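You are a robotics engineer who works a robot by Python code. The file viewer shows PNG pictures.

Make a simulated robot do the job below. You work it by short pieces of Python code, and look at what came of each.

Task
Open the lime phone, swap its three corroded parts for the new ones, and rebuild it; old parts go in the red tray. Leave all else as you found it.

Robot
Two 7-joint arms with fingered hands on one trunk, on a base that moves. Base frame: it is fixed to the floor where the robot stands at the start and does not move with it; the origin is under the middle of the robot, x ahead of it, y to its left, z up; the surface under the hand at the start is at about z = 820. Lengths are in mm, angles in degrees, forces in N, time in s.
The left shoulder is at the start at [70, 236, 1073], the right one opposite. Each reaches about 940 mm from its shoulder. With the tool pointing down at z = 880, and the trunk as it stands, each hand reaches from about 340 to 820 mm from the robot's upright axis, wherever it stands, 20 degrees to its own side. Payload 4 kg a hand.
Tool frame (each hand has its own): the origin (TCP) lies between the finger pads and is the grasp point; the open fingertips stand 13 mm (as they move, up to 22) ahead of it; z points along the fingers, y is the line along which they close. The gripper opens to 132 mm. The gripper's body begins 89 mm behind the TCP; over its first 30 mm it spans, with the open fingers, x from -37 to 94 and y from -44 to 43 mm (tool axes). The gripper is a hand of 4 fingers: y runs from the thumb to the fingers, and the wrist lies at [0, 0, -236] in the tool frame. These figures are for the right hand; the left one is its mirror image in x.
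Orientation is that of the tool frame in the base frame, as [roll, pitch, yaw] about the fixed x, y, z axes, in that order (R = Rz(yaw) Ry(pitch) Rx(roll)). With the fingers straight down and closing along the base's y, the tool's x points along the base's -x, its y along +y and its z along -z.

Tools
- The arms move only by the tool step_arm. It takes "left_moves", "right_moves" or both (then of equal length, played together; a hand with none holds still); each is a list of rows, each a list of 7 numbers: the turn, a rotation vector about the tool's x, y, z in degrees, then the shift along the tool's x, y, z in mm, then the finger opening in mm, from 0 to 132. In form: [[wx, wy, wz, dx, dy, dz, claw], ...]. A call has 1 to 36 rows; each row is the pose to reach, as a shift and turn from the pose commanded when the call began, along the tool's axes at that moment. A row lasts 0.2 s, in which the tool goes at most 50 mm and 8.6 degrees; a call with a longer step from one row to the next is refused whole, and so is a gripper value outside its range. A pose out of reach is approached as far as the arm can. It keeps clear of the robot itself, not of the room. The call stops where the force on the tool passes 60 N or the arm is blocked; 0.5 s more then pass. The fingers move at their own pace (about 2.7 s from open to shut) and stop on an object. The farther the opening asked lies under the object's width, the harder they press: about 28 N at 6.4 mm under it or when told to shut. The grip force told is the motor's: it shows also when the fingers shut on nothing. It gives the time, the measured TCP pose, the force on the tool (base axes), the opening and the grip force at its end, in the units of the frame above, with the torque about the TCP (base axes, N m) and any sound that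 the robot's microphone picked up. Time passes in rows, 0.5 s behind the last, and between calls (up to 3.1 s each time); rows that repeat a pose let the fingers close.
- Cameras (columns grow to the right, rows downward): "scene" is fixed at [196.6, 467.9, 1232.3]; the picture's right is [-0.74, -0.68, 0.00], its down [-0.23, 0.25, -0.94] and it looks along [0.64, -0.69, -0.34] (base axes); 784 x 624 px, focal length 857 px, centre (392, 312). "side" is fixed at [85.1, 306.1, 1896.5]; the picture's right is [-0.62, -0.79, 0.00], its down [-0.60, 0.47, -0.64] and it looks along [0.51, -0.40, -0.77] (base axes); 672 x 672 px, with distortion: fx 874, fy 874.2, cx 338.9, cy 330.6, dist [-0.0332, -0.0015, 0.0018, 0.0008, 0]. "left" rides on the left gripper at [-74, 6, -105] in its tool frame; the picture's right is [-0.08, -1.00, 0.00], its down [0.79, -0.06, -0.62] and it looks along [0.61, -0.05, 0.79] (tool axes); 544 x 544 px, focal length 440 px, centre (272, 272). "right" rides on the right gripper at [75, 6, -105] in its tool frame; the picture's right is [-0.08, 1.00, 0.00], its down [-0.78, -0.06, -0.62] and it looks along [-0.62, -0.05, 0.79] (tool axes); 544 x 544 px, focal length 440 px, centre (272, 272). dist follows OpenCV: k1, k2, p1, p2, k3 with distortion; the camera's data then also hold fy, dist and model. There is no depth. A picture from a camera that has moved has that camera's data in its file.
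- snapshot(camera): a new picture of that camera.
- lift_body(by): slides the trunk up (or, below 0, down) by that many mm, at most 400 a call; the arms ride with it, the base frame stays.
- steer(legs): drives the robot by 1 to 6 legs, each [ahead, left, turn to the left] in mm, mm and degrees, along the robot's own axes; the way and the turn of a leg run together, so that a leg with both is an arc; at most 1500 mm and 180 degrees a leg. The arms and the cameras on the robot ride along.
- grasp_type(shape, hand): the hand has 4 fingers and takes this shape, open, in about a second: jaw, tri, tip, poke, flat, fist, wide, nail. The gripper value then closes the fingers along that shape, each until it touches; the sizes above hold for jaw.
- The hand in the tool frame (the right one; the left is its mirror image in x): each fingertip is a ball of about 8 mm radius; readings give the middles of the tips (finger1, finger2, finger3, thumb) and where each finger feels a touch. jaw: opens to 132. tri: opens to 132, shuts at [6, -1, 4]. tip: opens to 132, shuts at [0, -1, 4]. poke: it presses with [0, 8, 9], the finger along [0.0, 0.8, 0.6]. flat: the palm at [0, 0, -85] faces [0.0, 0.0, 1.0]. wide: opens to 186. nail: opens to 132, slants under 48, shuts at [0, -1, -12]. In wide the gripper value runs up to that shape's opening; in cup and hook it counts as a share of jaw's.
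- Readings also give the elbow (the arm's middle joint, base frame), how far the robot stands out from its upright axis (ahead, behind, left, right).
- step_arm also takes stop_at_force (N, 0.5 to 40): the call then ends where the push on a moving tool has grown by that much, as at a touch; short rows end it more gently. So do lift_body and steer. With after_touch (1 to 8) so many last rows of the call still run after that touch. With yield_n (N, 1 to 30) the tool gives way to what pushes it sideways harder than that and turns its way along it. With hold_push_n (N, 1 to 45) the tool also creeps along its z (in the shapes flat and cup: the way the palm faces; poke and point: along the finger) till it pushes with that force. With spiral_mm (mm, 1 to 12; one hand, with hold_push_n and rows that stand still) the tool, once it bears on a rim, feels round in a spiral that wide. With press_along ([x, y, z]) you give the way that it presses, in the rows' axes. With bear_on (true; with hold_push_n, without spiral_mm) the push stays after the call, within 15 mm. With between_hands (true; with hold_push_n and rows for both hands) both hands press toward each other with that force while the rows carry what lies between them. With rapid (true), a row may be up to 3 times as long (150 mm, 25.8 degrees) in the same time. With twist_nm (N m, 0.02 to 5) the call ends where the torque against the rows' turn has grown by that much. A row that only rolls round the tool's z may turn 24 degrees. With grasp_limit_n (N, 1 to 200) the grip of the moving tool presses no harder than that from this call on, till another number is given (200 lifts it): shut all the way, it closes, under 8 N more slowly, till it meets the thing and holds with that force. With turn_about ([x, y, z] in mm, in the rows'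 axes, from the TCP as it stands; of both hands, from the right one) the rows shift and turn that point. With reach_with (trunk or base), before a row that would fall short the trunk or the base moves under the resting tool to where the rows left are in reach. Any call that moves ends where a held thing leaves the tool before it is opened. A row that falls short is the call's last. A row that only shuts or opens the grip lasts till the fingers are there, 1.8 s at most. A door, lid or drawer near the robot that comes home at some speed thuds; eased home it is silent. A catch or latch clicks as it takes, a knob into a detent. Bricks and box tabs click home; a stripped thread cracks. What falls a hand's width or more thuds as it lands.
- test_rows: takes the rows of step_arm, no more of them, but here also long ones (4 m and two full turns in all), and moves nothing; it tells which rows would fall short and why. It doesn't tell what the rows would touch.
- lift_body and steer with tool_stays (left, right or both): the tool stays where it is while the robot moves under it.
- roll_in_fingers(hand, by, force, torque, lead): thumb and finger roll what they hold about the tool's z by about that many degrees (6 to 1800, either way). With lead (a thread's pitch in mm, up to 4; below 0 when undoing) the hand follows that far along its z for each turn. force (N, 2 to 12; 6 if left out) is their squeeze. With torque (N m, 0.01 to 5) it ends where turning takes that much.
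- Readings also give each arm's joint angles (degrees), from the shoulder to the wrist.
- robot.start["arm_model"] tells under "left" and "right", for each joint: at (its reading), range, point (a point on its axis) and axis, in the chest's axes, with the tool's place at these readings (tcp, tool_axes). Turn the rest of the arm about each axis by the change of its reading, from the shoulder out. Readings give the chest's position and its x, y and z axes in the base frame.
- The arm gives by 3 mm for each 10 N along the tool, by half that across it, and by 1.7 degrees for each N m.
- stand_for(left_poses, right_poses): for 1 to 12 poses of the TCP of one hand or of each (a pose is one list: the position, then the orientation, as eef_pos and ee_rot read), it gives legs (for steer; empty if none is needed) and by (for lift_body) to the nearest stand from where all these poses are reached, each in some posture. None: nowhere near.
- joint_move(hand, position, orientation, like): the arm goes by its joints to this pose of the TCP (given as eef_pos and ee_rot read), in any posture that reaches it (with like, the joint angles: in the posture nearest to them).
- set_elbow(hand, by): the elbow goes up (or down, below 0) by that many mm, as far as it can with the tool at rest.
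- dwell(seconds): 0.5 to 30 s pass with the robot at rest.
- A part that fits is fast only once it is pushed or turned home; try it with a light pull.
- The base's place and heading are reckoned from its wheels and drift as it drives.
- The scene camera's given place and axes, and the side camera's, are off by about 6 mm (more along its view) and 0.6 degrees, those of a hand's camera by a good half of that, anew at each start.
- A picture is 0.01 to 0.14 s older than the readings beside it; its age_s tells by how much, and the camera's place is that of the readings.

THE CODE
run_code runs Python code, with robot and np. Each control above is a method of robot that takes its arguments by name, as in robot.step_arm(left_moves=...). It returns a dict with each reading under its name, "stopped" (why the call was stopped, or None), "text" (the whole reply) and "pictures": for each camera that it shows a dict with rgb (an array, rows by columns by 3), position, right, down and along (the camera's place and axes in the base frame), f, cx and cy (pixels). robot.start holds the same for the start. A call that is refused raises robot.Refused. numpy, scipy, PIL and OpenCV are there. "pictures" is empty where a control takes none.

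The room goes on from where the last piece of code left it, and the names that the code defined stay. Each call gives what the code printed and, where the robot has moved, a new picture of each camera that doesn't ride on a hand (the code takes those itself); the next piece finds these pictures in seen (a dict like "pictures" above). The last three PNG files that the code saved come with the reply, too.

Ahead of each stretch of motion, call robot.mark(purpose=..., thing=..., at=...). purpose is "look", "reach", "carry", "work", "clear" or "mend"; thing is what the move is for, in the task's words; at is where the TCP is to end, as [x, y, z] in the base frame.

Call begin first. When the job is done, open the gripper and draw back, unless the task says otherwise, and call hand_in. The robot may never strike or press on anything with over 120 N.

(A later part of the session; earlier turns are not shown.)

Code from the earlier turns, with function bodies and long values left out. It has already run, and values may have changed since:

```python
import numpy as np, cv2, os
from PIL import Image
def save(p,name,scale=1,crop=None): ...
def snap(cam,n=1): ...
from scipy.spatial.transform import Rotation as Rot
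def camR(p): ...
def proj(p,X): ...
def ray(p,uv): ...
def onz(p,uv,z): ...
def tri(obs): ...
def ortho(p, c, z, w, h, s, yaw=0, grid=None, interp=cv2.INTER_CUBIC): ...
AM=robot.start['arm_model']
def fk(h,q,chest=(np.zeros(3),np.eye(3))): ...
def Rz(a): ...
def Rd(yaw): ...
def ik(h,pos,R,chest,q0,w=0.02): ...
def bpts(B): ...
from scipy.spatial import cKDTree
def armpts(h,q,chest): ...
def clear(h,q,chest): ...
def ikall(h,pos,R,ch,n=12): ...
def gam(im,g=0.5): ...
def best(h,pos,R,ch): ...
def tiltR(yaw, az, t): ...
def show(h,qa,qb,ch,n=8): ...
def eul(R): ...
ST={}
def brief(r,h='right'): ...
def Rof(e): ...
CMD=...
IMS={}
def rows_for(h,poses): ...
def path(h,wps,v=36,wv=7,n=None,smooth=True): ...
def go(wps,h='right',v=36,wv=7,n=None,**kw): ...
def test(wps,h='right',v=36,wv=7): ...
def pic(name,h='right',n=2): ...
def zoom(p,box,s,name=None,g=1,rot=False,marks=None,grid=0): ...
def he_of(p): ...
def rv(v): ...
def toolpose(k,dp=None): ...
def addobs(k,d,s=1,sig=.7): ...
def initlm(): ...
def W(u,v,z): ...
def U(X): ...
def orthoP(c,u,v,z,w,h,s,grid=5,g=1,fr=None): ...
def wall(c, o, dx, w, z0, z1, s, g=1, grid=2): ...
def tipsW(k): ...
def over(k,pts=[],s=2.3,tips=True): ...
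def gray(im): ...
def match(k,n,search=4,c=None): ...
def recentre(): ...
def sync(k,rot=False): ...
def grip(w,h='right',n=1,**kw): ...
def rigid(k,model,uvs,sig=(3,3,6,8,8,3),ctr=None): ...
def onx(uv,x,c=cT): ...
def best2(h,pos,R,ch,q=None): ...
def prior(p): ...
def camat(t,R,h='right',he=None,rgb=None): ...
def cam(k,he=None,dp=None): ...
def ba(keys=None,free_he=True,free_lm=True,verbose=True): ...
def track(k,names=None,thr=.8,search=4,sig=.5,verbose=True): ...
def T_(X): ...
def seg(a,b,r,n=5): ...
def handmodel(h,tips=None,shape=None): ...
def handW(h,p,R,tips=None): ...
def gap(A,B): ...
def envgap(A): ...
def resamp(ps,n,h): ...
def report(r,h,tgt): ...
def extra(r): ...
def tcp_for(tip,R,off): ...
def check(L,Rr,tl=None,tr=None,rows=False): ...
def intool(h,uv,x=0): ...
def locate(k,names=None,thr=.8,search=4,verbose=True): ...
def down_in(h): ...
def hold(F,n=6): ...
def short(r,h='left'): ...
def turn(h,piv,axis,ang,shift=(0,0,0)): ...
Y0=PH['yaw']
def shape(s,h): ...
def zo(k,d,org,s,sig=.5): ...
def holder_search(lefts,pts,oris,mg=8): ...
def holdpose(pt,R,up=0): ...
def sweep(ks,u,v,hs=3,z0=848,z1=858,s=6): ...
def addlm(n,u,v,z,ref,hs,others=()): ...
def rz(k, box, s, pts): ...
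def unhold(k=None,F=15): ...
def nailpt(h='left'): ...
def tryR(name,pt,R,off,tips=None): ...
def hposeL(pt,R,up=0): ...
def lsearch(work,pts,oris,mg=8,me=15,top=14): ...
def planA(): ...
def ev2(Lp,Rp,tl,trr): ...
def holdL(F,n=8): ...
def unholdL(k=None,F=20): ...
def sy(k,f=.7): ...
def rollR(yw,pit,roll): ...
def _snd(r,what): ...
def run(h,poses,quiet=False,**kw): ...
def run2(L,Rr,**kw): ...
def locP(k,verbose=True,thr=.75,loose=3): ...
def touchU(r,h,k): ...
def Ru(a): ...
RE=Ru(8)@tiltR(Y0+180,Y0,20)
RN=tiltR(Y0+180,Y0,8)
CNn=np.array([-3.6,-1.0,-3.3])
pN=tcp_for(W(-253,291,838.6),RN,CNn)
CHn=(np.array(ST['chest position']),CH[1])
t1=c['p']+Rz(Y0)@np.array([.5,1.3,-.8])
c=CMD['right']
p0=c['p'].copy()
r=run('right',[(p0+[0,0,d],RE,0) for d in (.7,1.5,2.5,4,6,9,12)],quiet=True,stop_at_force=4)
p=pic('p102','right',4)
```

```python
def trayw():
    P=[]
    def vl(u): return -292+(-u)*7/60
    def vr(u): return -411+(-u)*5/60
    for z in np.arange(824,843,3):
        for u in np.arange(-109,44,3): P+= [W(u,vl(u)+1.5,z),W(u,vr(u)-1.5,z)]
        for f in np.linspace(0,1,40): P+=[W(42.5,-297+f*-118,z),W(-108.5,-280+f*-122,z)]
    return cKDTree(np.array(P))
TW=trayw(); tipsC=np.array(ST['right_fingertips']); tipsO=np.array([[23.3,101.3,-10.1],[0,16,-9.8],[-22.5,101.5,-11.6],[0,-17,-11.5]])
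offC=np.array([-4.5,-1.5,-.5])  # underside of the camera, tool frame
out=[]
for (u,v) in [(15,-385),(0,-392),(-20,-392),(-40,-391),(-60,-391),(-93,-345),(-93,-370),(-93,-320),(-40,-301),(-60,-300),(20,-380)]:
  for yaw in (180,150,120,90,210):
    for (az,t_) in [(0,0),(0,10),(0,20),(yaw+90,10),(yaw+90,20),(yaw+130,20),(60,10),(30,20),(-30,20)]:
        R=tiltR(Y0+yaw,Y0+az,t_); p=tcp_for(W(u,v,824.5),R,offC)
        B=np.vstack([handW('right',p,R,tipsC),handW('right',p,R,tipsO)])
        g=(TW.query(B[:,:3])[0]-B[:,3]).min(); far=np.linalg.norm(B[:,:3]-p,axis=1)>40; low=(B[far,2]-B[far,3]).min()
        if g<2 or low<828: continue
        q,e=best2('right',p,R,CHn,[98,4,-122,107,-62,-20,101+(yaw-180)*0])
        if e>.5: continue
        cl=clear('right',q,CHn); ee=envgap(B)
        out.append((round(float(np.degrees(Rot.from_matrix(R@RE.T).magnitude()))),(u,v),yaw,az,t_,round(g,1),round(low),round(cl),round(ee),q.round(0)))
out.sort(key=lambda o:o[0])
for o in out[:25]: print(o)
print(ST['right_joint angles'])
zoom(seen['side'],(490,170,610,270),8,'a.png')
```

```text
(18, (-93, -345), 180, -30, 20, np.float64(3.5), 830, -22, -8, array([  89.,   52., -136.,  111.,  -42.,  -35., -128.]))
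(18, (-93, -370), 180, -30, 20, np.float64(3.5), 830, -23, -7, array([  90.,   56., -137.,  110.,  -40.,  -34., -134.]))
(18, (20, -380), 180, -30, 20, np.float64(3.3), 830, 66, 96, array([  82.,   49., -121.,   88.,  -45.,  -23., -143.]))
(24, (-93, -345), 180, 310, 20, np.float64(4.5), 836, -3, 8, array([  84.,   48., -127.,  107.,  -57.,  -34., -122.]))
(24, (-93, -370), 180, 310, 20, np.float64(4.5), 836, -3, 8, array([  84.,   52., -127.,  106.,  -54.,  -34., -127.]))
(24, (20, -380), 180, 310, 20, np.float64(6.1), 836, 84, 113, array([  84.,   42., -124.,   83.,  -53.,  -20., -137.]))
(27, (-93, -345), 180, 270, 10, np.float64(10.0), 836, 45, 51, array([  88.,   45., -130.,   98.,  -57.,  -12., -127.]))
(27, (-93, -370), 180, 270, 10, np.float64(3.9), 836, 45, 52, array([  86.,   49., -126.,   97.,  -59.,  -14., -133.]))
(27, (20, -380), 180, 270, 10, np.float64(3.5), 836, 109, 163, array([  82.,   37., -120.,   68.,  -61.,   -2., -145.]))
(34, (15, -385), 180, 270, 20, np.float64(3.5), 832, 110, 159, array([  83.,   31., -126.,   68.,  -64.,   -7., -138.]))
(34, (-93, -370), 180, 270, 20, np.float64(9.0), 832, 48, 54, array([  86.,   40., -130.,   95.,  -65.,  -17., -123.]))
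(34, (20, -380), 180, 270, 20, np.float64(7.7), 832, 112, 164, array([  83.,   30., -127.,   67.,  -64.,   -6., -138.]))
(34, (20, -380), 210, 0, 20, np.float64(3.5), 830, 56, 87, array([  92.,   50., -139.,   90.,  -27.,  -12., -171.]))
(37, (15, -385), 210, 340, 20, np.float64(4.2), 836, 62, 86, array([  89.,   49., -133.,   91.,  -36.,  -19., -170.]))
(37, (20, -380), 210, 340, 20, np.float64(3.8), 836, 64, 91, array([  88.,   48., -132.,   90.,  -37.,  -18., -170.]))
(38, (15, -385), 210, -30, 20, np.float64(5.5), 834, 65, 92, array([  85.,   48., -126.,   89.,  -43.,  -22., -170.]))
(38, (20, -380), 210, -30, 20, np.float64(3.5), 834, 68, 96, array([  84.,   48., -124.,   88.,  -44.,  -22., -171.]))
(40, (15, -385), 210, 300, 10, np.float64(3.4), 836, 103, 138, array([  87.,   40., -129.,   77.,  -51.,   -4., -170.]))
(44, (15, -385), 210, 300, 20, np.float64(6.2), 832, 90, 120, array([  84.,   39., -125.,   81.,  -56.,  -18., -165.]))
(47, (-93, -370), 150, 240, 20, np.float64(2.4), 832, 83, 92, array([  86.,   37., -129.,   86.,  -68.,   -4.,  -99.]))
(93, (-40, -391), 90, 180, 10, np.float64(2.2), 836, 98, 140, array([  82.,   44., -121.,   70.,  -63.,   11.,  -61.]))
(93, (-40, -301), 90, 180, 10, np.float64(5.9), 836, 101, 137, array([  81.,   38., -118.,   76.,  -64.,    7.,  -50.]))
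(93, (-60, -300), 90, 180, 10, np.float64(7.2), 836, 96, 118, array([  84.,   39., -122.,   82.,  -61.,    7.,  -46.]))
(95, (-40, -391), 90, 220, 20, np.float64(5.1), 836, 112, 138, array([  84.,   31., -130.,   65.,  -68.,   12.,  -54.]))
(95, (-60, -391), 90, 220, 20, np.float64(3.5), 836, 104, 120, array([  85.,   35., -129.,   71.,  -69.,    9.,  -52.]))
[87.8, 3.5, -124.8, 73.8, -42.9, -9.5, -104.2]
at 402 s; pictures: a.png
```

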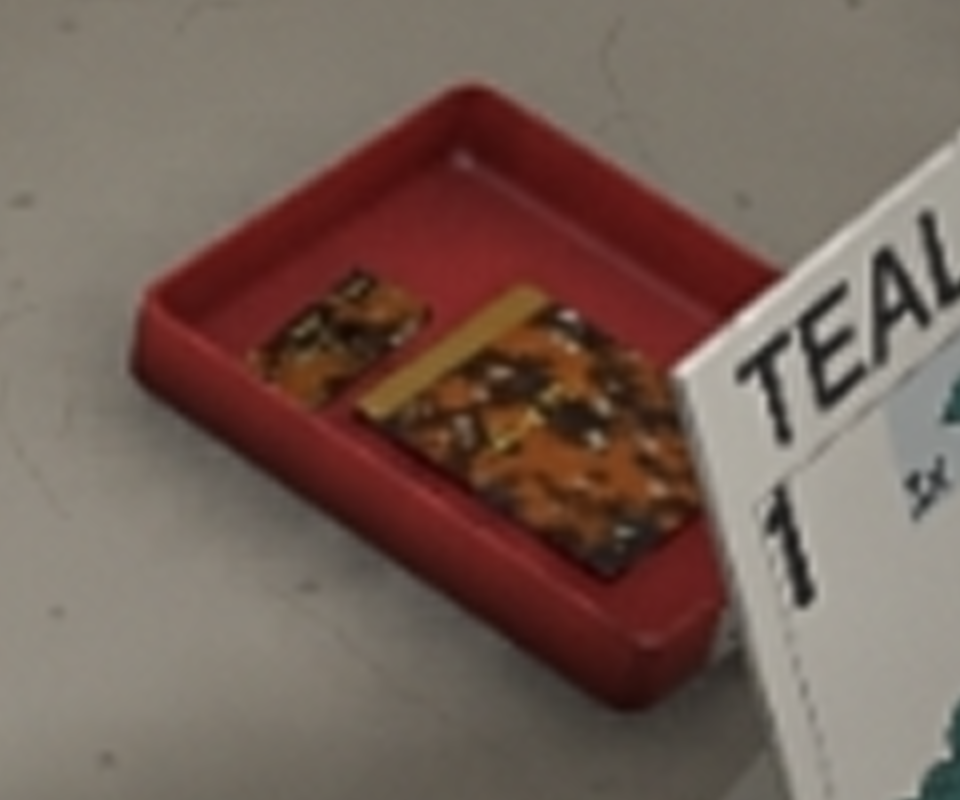

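```python
RTr=tiltR(Y0+180,Y0+280,16); pTr=tcp_for(W(17,-377,824.5),RTr,offC)
B=np.vstack([handW('right',pTr,RTr,tipsC),handW('right',pTr,RTr,tipsO)]); print((TW.query(B[:,:3])[0]-B[:,3]).min(),U(pTr))
c=CMD['right']
Rp=path('right',[(c['p']+[0,0,18],RE,0),(W(62,-30,900),RE,0),(W(25,-330,890),RTr,0),(pTr+[0,0,38],RTr,0),(pTr+[0,0,14],RTr,0)],v=26,wv=4)
Lp=[(CMD['left']['p'],CMD['left']['R'],CMD['left']['w'])]
ok=check(Lp,Rp,None,tipsC,rows=True); ev2(Lp,Rp,None,tipsC)
if ok:
    robot.mark(purpose='carry',thing='corroded camera',at=[float(x) for x in pTr])
    r=run('right',Rp,quiet=True); short(r,'right')
    p=pic('p103','right',2); zoom(p,(0,0,544,544),1.6,'a.png',g=.8,grid=50)
    c=cam('p103'); Image.fromarray(orthoP(c,0,-370,822,130,130,6,grid=10,g=.8)).save('b.png')
```

```text
9.043825235051447 [  21.51 -378.55  824.64]
rows 20 hand gap min 281 end 554 env L 261 R 49
['every row is in reach']
n 20 gap [281, 287, 302, 319, 336, 354, 370, 386, 403, 421, 439, 458, 477, 497, 513, 529, 545, 558, 555, 554]
 env 49 arm 296 clrL 282 clrR 84
U [  17.7 -379.5  837.8] F [0.3, 0.3, -0.7] w 5.4 g 2.6 oF 0.5 ['right_touch: [-, [-4.5, 4.8, -3.5], -, [-4.5, -6.0, -3.2]]']
at 406 s; pictures: scene, side, a.png, b.png
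```

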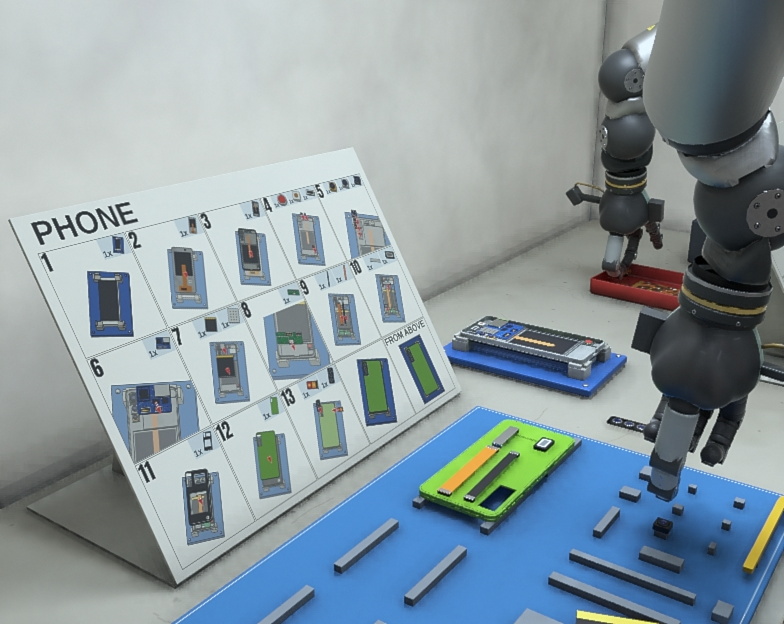

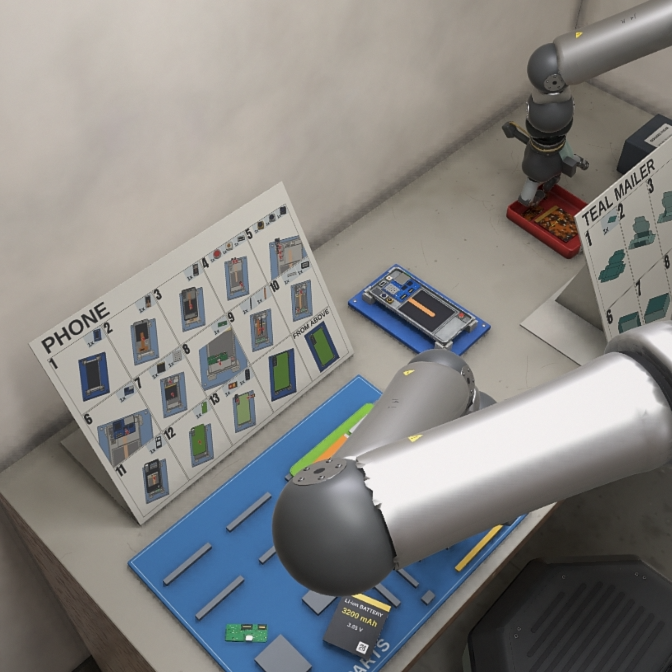

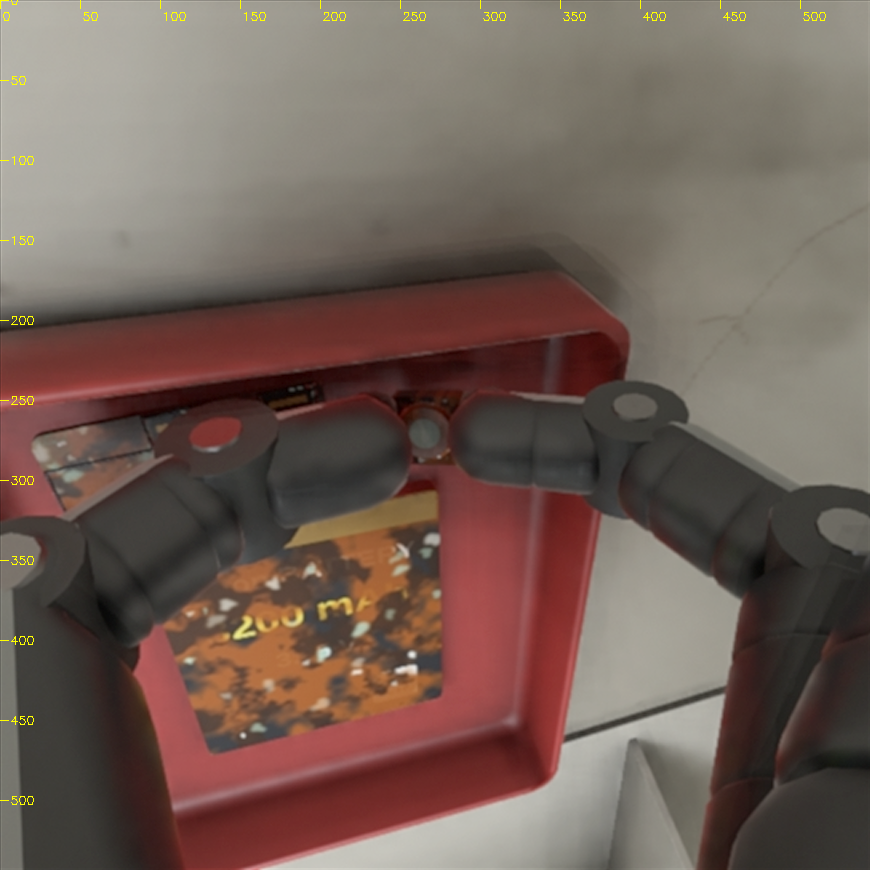

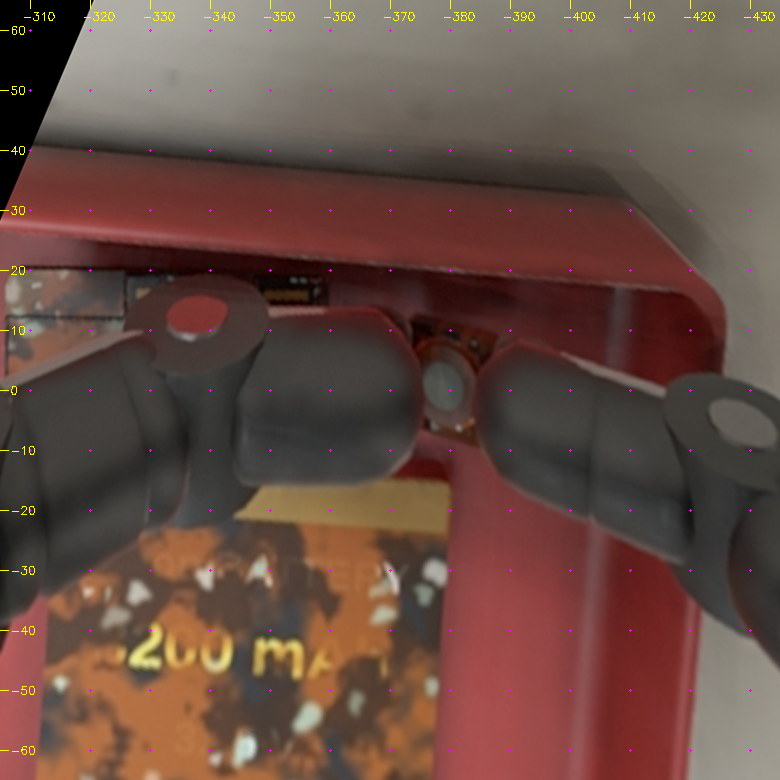

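```python
c=CMD['right']; p0=c['p'].copy()
r=run('right',[(p0+[0,0,-d],RTr,0) for d in (3,6,8.5,10.5,12,13,14)],quiet=True,stop_at_force=1.5); short(r,'right')
c=CMD['right']; p0=c['p'].copy()
robot.mark(purpose='clear',thing='corroded camera',at=[float(x) for x in p0+[0,0,45]])
r=run('right',[(p0,RTr,14)]*3+[(p0+[0,0,d],RTr,14) for d in (3,9,18,28)],quiet=True); short(r,'right')
p=pic('p104','right',2); zoom(p,(120,130,420,400),3,'a.png',g=.8,grid=50)
```

```text
R t 407.8 U [  16.9 -378.1  828.2] err [-4.6 -0.2  3.6] [-0.   0.6 -0.6] F [0.1, -0.2, -0.4] M [0.04, -0.03, 0.0] w 4.2 g 2.9 q [84, 36, -122, 74, -62, -8, -137] clr 110
   >> stopped in row 5 (right hand): the force on the tool changed by as much as was asked; the commanded pose now lies on the row's line, as far along as the tool got
U [  16.9 -378.1  828.2] F [0.1, -0.2, -0.4] w 4.2 g 2.9 oF 0.2 ["stopped in row 5 (right hand): the force on the tool changed by as much as was asked; the commanded pose now lies on the row's line, as far along as the tool got"]
U [  15.2 -378.   858.4] F [-0.7, -0.3, 0.7] w 13.6 g 0.1 oF -0.7 []
at 410 s; pictures: scene, side, a.png
```

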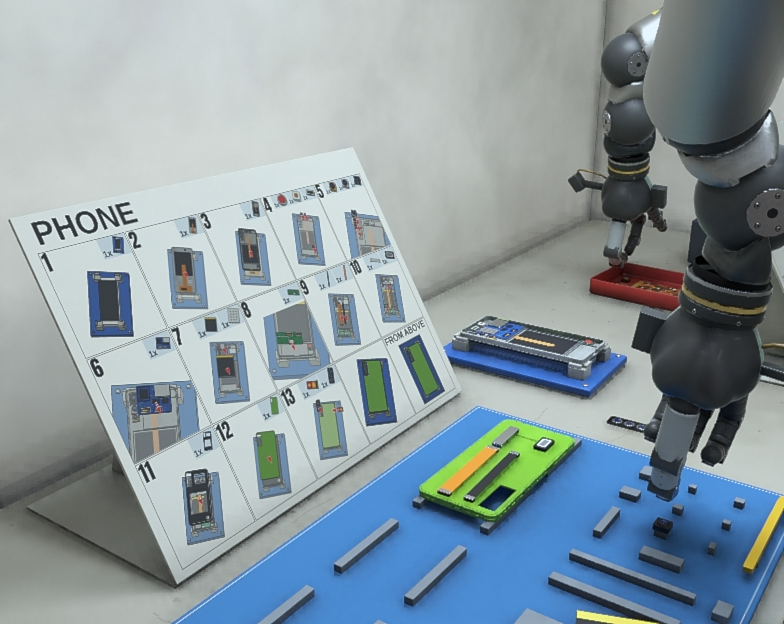

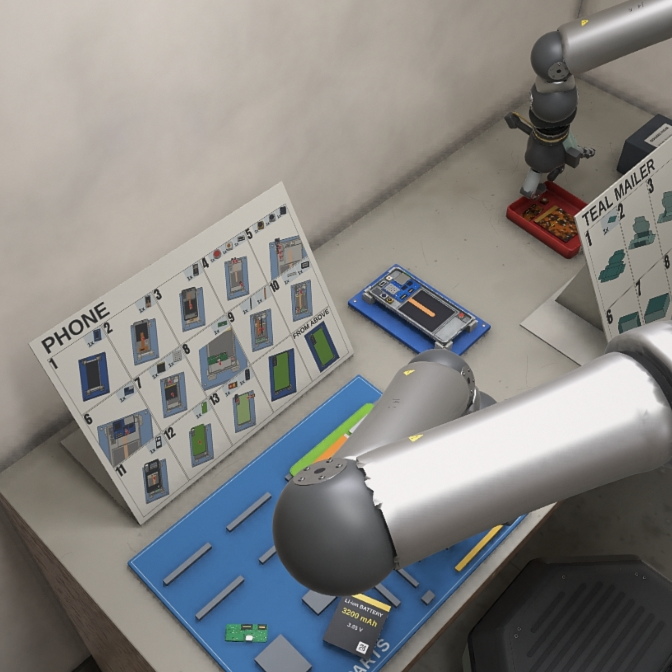

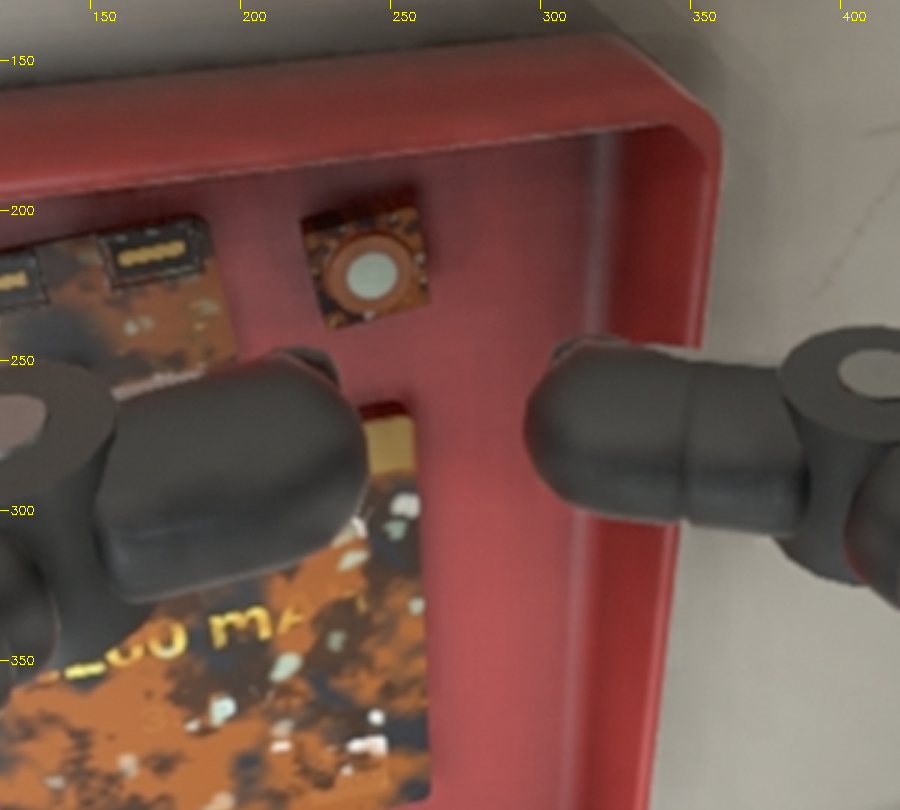

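```python
tnl=np.array([[-23,95,-6],[0,10.8,-10.5],[23,95,-6],[0,-13,-12.5]])
print(ST['left_joint angles'],U(CMD['left']['p']),U(ST['left_eef_pos']),CNn,U(pN))
for nm,R in [('RN',RN),('Ru8 p8',Ru(8)@tiltR(Y0+180,Y0,8)),('Ru8 p0',Ru(8)@Rd(Y0+180)),('Ru8 p-8',Ru(8)@tiltR(Y0+180,Y0+180,8)),('Ru8 p-15',Ru(8)@tiltR(Y0+180,Y0+180,15)),('Ru8 p-20',Ru(8)@tiltR(Y0+180,Y0+180,20)),('y0 p20',Ru(8)@tiltR(Y0,Y0,20)),('y0 -20',Ru(8)@tiltR(Y0,Y0+180,15))]:
    o=[]
    for P_ in (W(-253,291,838.6),W(69.1,26.3,854.5)):
        p=tcp_for(P_,R,(0,-1,-3.3)); q,e=best2('left',p,R,CHn); B=handW('left',p,R,tnl)
        far=np.linalg.norm(B[:,:3]-p,axis=1)>40
        o.append((round(e,1),round(clear('left',q,CHn)),round(envgap(B)),round((B[far,2]-B[far,3]).min()),q.round(0)))
    print(nm,o)
print(np.array(AM['left']['range']))
p=pic('l105','left',4); zoom(p,(0,0,544,544),1.6,'a.png',g=.8,grid=50)
```

```text
[82.8, 68.4, -124.2, 137.2, -56.5, -37.9, 58.7] [-248.98  290.    877.83] [-253.93  289.02  876.5 ] [-3.6 -1.  -3.3] [-248.98  290.    835.83]
RN [(np.float64(0.0), 267, 241, 828, array([  83.,   64., -134.,  131.,  -44.,  -39.,   53.])), (np.float64(0.0), 63, 37, 844, array([  80.,    2., -112.,   57.,  -62.,   -3.,   57.]))]
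Ru8 p8 [(np.float64(0.0), 266, 240, 815, array([  82.,   52., -133.,  131.,  -58.,  -44.,   72.])), (np.float64(0.0), 76, 44, 831, array([  81.,   -7., -119.,   49.,  -66.,    0.,   59.]))]
Ru8 p0 [(np.float64(0.0), 254, 239, 818, array([  86.,   49., -134.,  127.,  -60.,  -31.,   73.])), (np.float64(0.0), 73, 44, 834, array([  77.,  -18., -127.,   21.,  -71.,   19.,   47.]))]
Ru8 p-8 [(np.float64(0.0), 241, 229, 815, array([  78.,   51., -120.,  121.,  -70.,  -22.,   70.])), (np.float64(16.9), 67, 44, 831, array([  79.,  -20., -146.,   23.,  -64.,   42.,   55.]))]
Ru8 p-15 [(np.float64(0.0), 229, 213, 812, array([  79.,   48., -120.,  116.,  -72.,  -12.,   68.])), (np.float64(39.2), 61, 44, 828, array([  80.,  -19., -146.,   25.,  -65.,   46.,   55.]))]
Ru8 p-20 [(np.float64(0.0), 221, 202, 810, array([  86.,   43., -130.,  113.,  -66.,   -3.,   68.])), (np.float64(55.3), 58, 45, 826, array([  80.,  -18., -146.,   26.,  -65.,   49.,   55.]))]
y0 p20 [(np.float64(0.0), 283, 252, 837, array([  81.,   56., -141.,  135.,  -38.,  -63., -124.])), (np.float64(0.0), 78, -1, 853, array([  81.,    0., -117.,   66.,  -62.,  -19., -113.]))]
y0 -20 [(np.float64(0.0), 230, 177, 839, array([  79.,   48., -120.,  116.,  -72.,  -12., -112.])), (np.float64(38.6), 60, -1, 855, array([  80.,  -19., -146.,   25.,  -65.,   46., -125.]))]
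[[ -66.  170.]
 [ -23.  147.]
 [-147.  147.]
 [   2.  144.]
 [ -84.   84.]
 [-115.  115.]
 [-172.  172.]]
at 410 s; pictures: a.png
```

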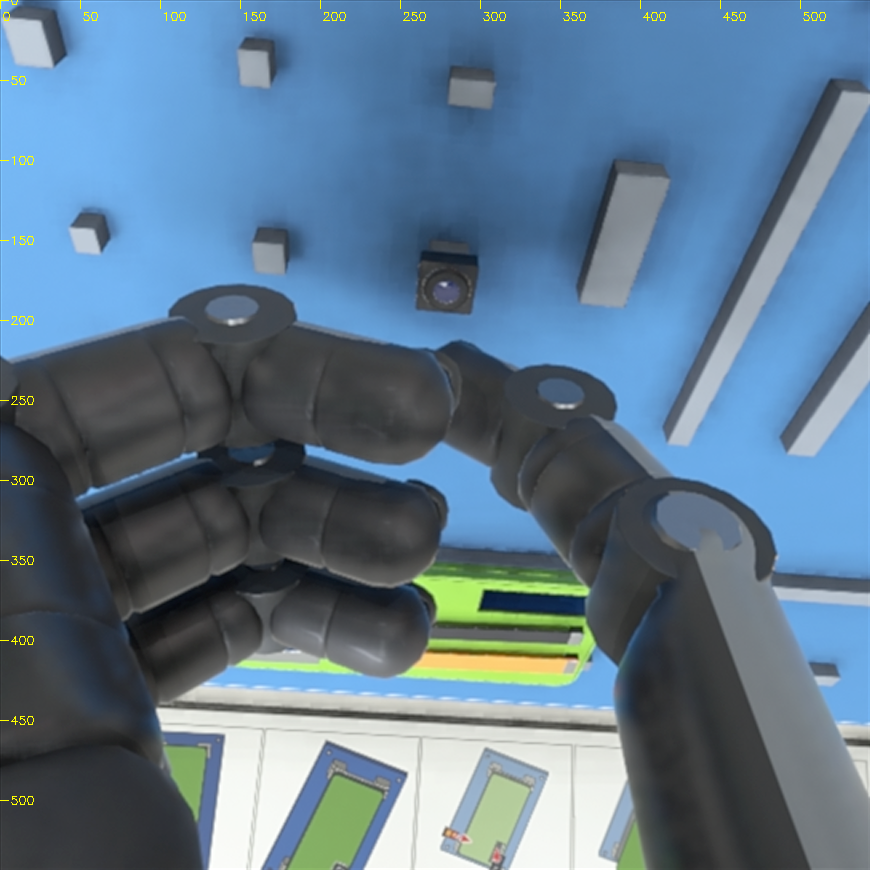

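```python
c=cam('l105'); 
zoom(IMS['l105'],(245,140,315,210),12,'a.png',g=.6,grid=10)
print('lens',U(onz(c,(279,180.5),839.8)).round(1), 'tool',U(toolpose('l105')[0]).round(1))
X=onz(c,(279,180.5),839.8); X[2]=838.6
pNc=tcp_for(X,RN,(-2.5,-1,-3.3)); print(U(pNc))
robot.mark(purpose='reach',thing='new camera',at=[float(x) for x in pNc])
r=shape('nail','left')
err=toolpose('l105')[0]-CMD['left']['p']; print(Rz(-Y0)@err)
tg_=pNc-err*[.8,.8,1]+[0,0,9]
Lp=path('left',[(tg_,RN,5.3)],n=10); Lp=[(p_,R_,5.3) for p_,R_,w_ in Lp]
# fingers first come in while still high
Lp=[(CMD['left']['p']+(tg_-CMD['left']['p'])*f,RN,5.3) for f in (.02,.05,.1,.15,.2,.28,.38,.5,.62,.74,.85,.94,1)]
r=run('left',Lp,quiet=True,grasp_limit_n=2.5); short(r); print(ST['left_fingertips'])
p=pic('l106','left',4); zoom(p,(200,190,345,320),7,'b.png',g=.6,grid=10)
```

```text
lens [-251.2  287.3  839.8] tool [-252.4  289.   877.9]
[-248.28  286.25  835.68]
[-3.47 -1.02  0.09]
U [-249.5  285.6  843.1] F [0.1, 0.5, 0.2] w 5.3 g 0.1 oF -0.1 []
[[-23.0, 102.6, -11.6], [0.1, 10.6, -10.3], [22.8, 100.8, -11.0], [-0.4, -12.6, -12.8]]
at 417 s; pictures: scene, side, a.png, b.png
```

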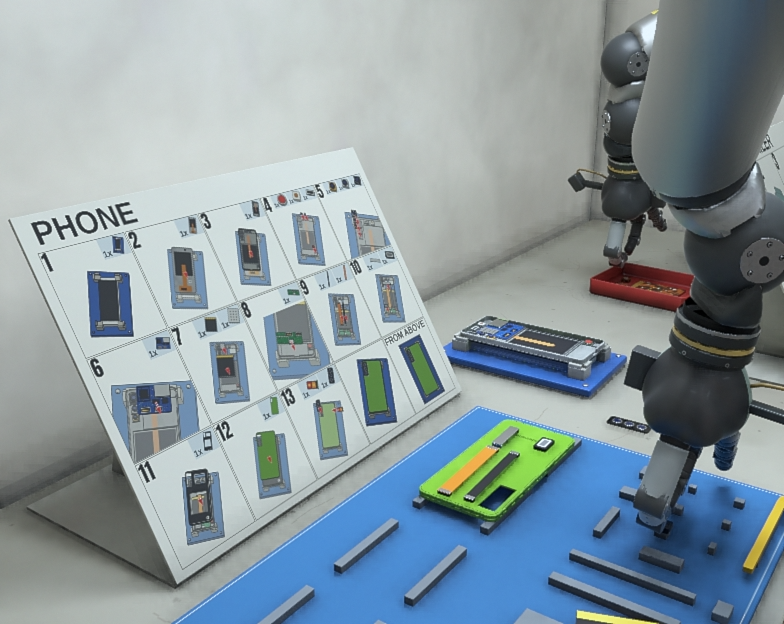

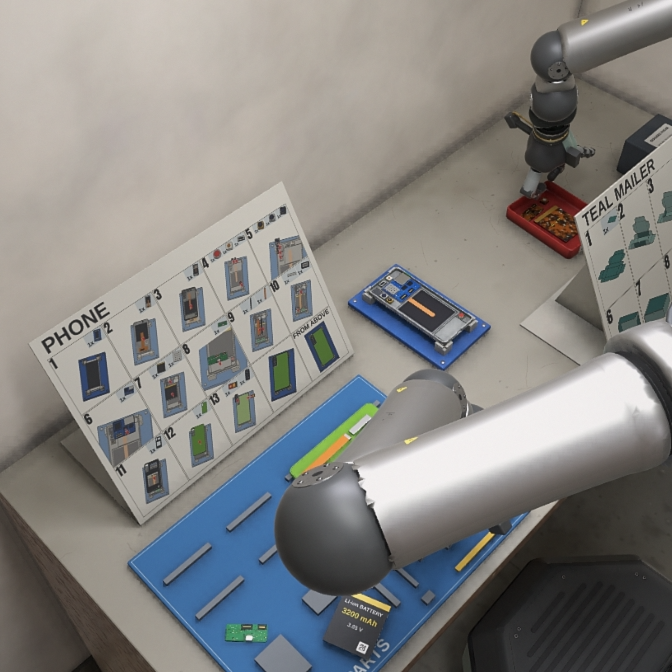

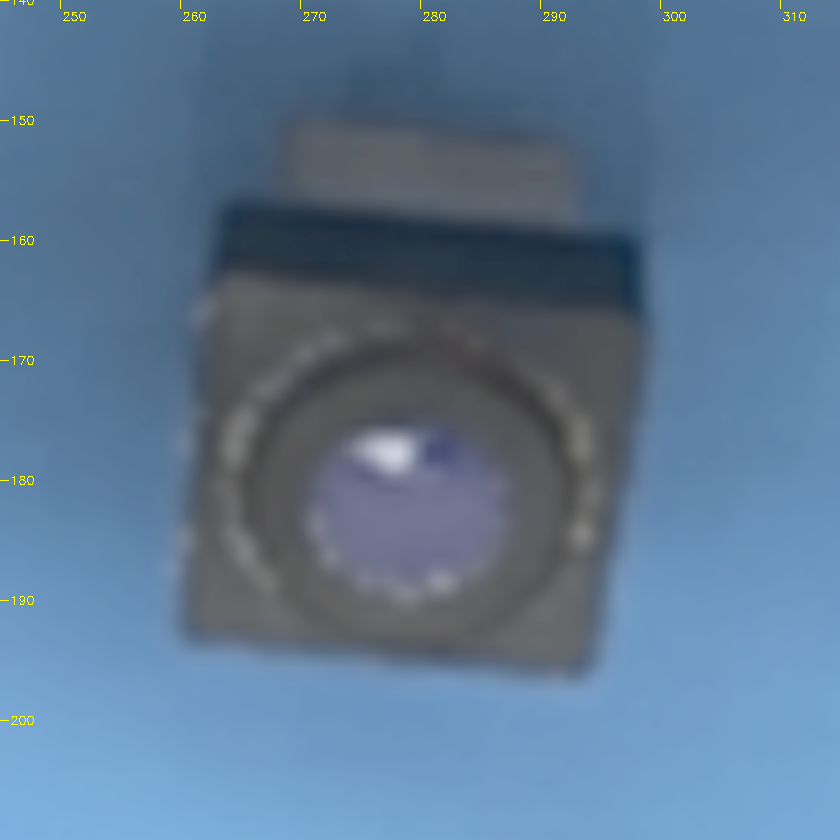

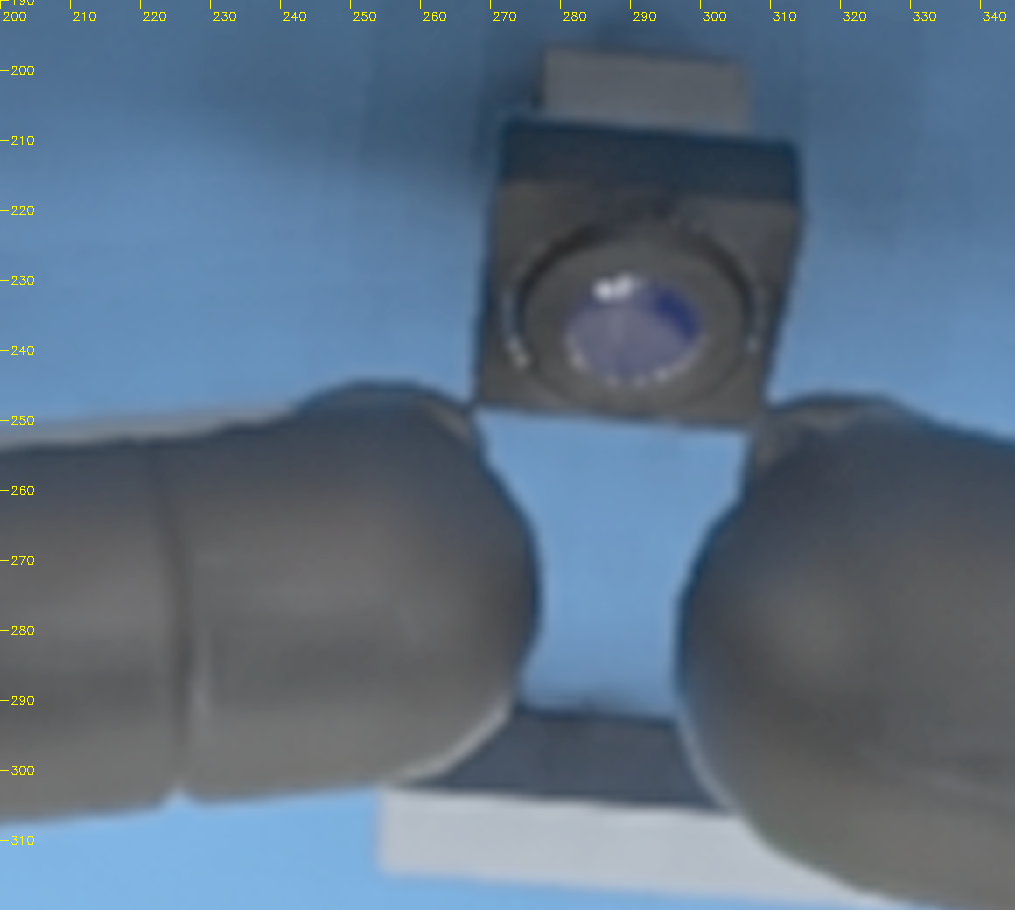

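```python
A_=[(262.7,162.7),(299.2,166),(294.5,196.5),(259.8,193.5)]; B_=[(270.7,215.5),(314.5,219),(309,251.5),(267.5,248.3)]
c5,c6=cam('l105'),cam('l106'); t,R=toolpose('l106'); print('tool',U(t).round(2),'cmd',U(CMD['left']['p']).round(2))
for a,b in zip(A_,B_):
    X=tri([(c5,a),(c6,b)]); X=X[0] if isinstance(X,tuple) else X; print(U(X).round(2))
for z in (836,837,838,838.6,839.5,841):
    Q=np.array([U(onz(c6,b,z)) for b in B_]); print(z,Q.mean(0).round(2),[round(float(np.linalg.norm(Q[i]-Q[(i+1)%4])),2) for i in range(4)],'yaw',np.degrees(np.arctan2(*(Q[2]+Q[3]-Q[0]-Q[1])[[1,0]])).round(1),np.degrees(np.arctan2(*(Q[1]+Q[2]-Q[0]-Q[3])[[1,0]])).round(1))
for nm,uv in [('finger',(268.5,255)),('thumb',(307,256))]:
    a=intool('left',uv,-3.6); print(nm,a.round(2),U(t+R@a).round(2))
for y in (-6.5,4.5):
  for x in (-3.6,0,3.6): print(x,y,np.round(proj(c6,t+R@np.array([x,y,-3.3])),1))
```

```text
tool [-248.41  286.48  844.34] cmd [-245.5   287.07  844.59]
[-258.07  281.28  839.84]
[-258.04  293.91  839.99]
[-245.12  293.97  840.01]
[-244.75  281.18  839.39]
836 [-248.32  288.35  836.  ] [13.12, 13.39, 13.34, 13.36] yaw 0.5 89.5
837 [-249.19  288.24  837.  ] [12.99, 13.26, 13.21, 13.23] yaw 0.5 89.5
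838 [-250.06  288.14  838.  ] [12.86, 13.13, 13.08, 13.1] yaw 0.5 89.5
838.6 [-250.59  288.07  838.6 ] [12.78, 13.05, 13.0, 13.02] yaw 0.5 89.5
839.5 [-251.37  287.97  839.5 ] [12.67, 12.93, 12.88, 12.91] yaw 0.5 89.5
841 [-252.67  287.81  841.  ] [12.48, 12.73, 12.69, 12.71] yaw 0.5 89.5
finger [-3.6   4.89 -6.9 ] [-252.91  281.56  850.67]
thumb [-3.6  -5.88 -6.18] [-252.87  292.34  849.96]
-3.6 -6.5 [308.6 250.2]
0 -6.5 [307.  260.3]
3.6 -6.5 [305.5 270.1]
-3.6 4.5 [270.  247.6]
0 4.5 [269.1 257.8]
3.6 4.5 [268.3 267.7]
at 417 s; pictures: none, as the robot has not moved
```

```python
c=CMD['left']
t1=c['p']+Rz(Y0)@np.array([.3,1.1,-4.5])
r=run('left',path('left',[(t1,RN,6.0)],n=3)+[(t1,RN,6.0)],quiet=True,stop_at_force=1.5); short(r)
p=pic('l107','left',4); zoom(p,(240,200,340,300),10,'b.png',g=.6,grid=10); print(U(toolpose('l107')[0]))
```

```text
U [-248.7  285.9  839.2] F [1.5, -0.8, 0.5] w 5.3 g 0.0 oF 0.2 []
[-248.3   286.85  840.06]
at 418 s; pictures: scene, side, b.png
```

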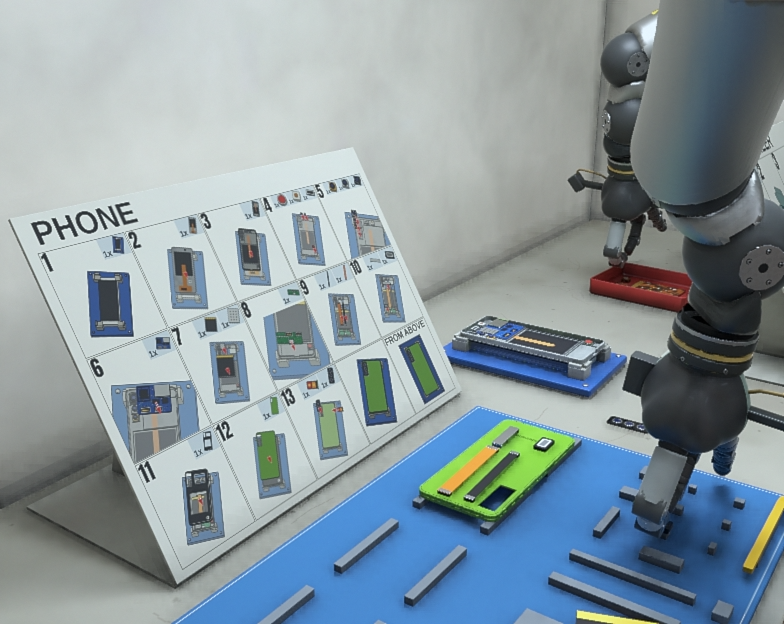

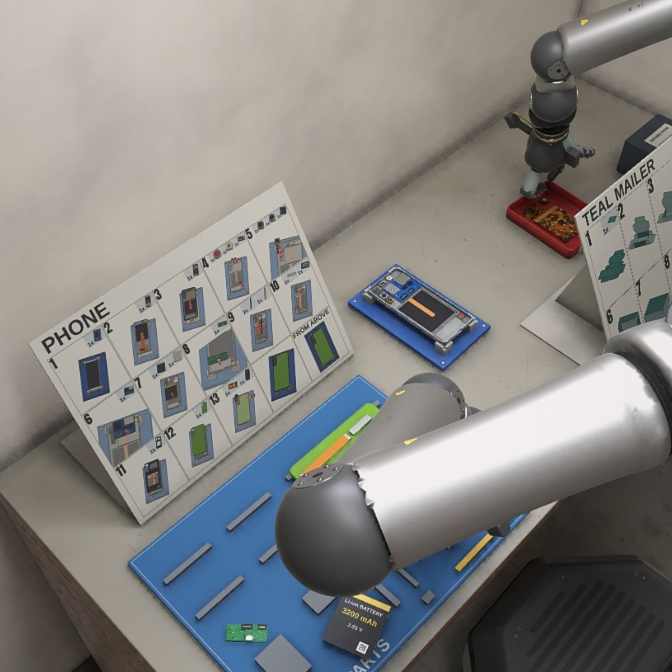

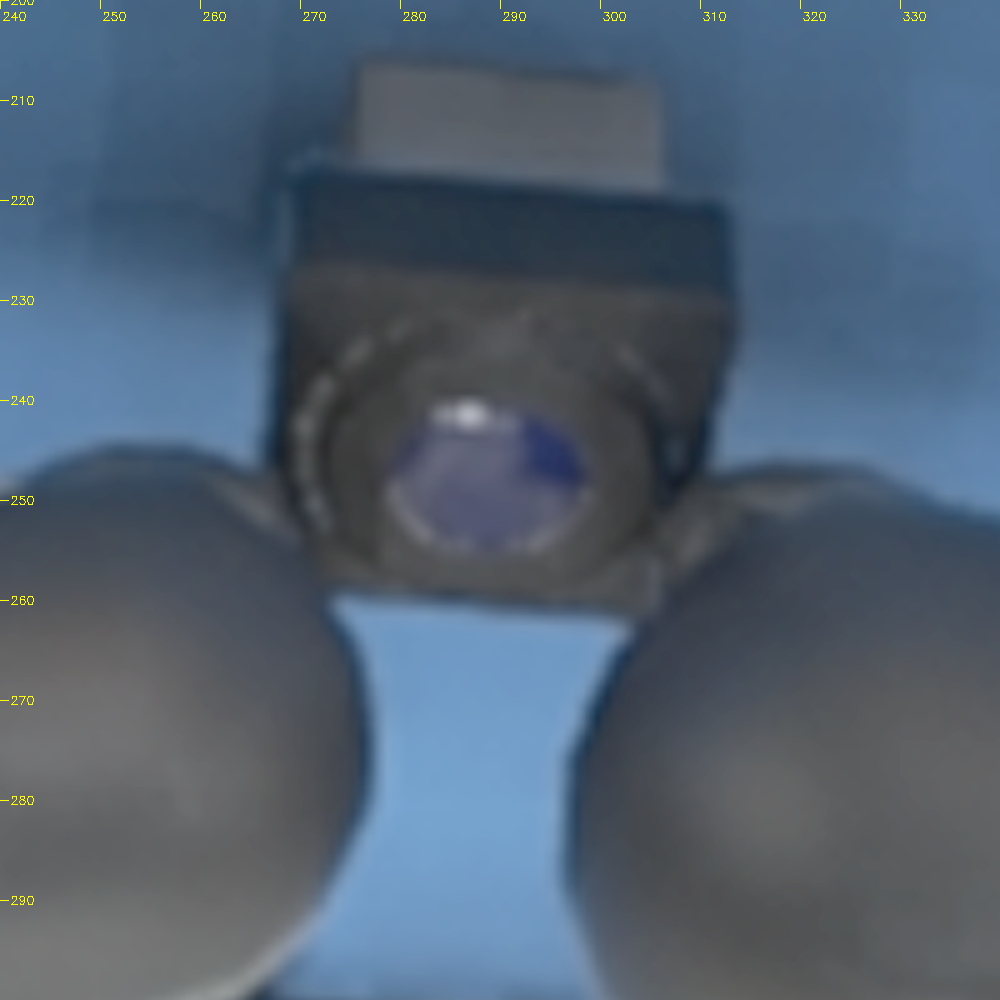

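```python
c=CMD['left']
t1=c['p']+Rz(Y0)@np.array([0,.1,-1.5])
r=run('left',[(c['p'],RN,7.2)]*2+path('left',[(t1,RN,7.2)],n=2)+[(t1,RN,7.2)]*2,quiet=True,stop_at_force=1.5); short(r); print(ST['left_fingertips'])
p=pic('l108','left',4); zoom(p,(240,200,340,300),10,'b.png',g=.6,grid=10); print(U(toolpose('l108')[0]))
```

```text
U [-249.4  288.4  839.2] F [0.1, -0.2, 0.3] w 7.1 g 0.0 oF 0.2 ['left_mean force: [-0.27, -0.39, 0.48]', 'left_touch: [-, [-5.4, 5.8, -3.9], -, -]']
[[-23.0, 102.6, -11.6], [0.5, 10.8, -11.4], [22.8, 100.8, -11.0], [0.1, -13.2, -13.9]]
[-248.55  288.7   839.02]
at 420 s; pictures: scene, side, b.png
```

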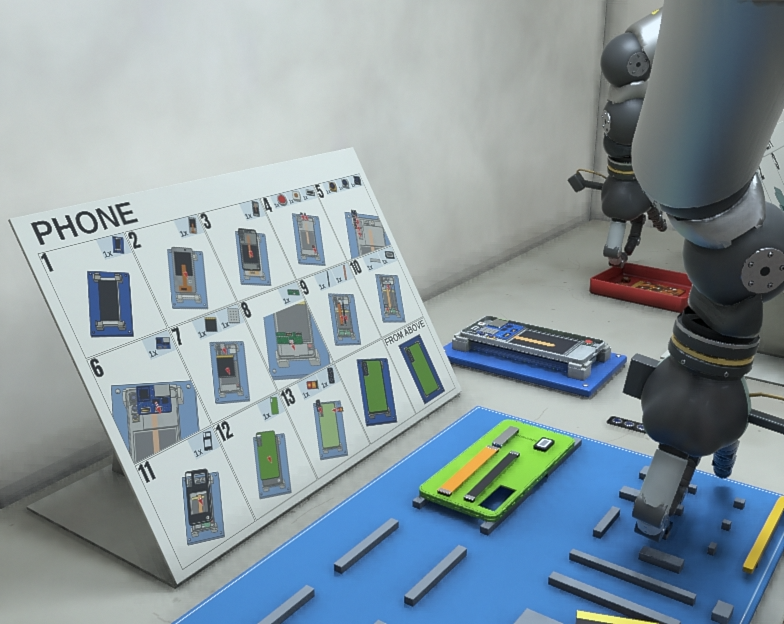

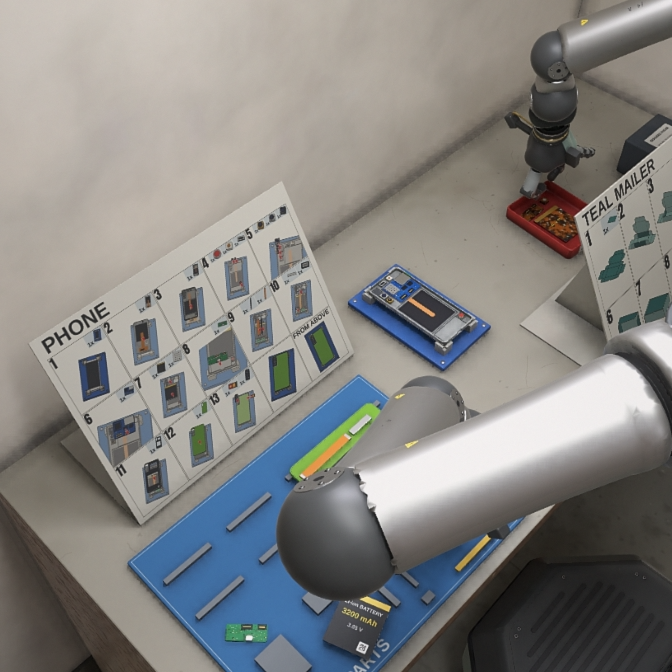

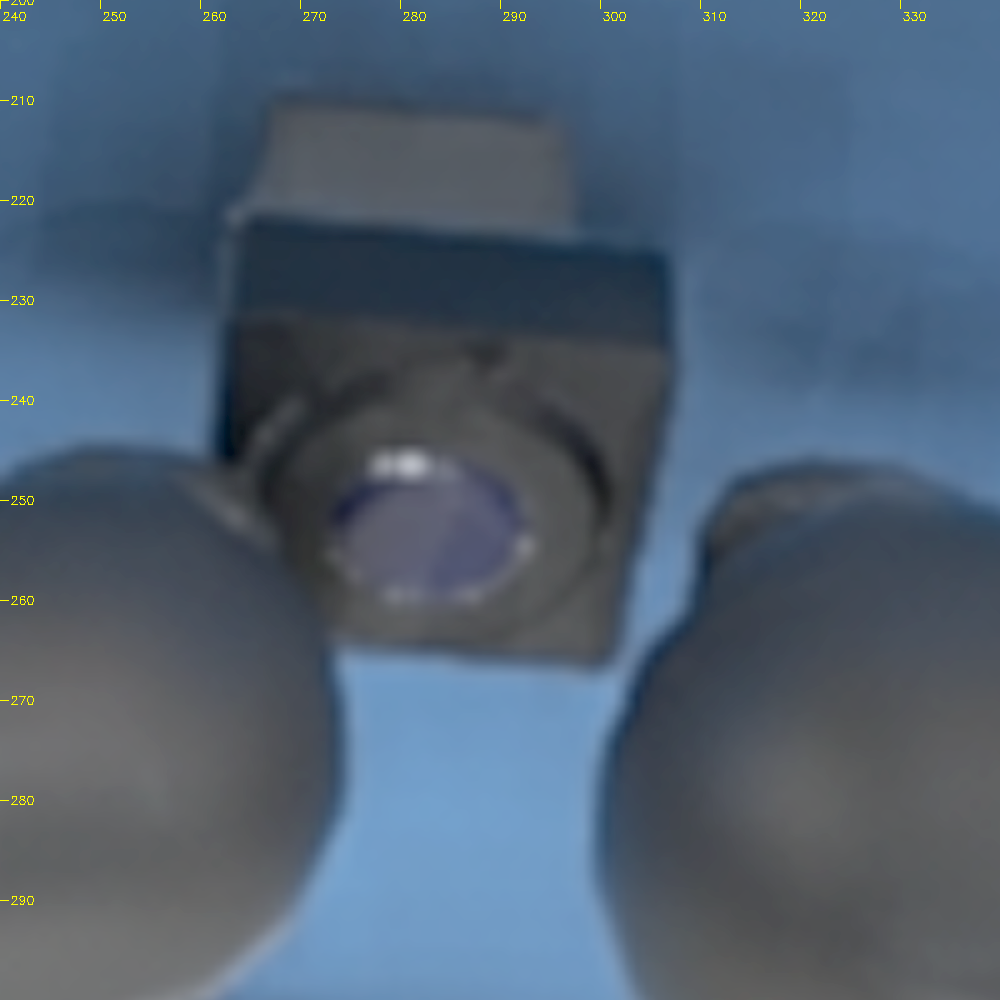

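```python
c=CMD['left']
t1=c['p']+Rz(Y0)@np.array([0,-.6,-.2])
r=run('left',[(t1,RN,0)]*5,quiet=True,grasp_limit_n=2.5); short(r); print(ST['left_fingertips'])
p=pic('l109','left',4); zoom(p,(240,200,340,300),10,'b.png',g=.6,grid=10); print(U(toolpose('l109')[0]))
```

```text
U [-250.2  286.9  838.1] F [0.3, 0.8, 0.8] w 0.7 g 2.3 oF -0.6 ['left_mean force: [0.06, 0.04, 0.09]']
[[-22.5, 94.1, -5.3], [0.0, 5.9, -11.8], [22.9, 96.3, -7.3], [-0.2, -8.5, -12.9]]
[-249.16  286.97  838.42]
at 421 s; pictures: scene, side, b.png
```

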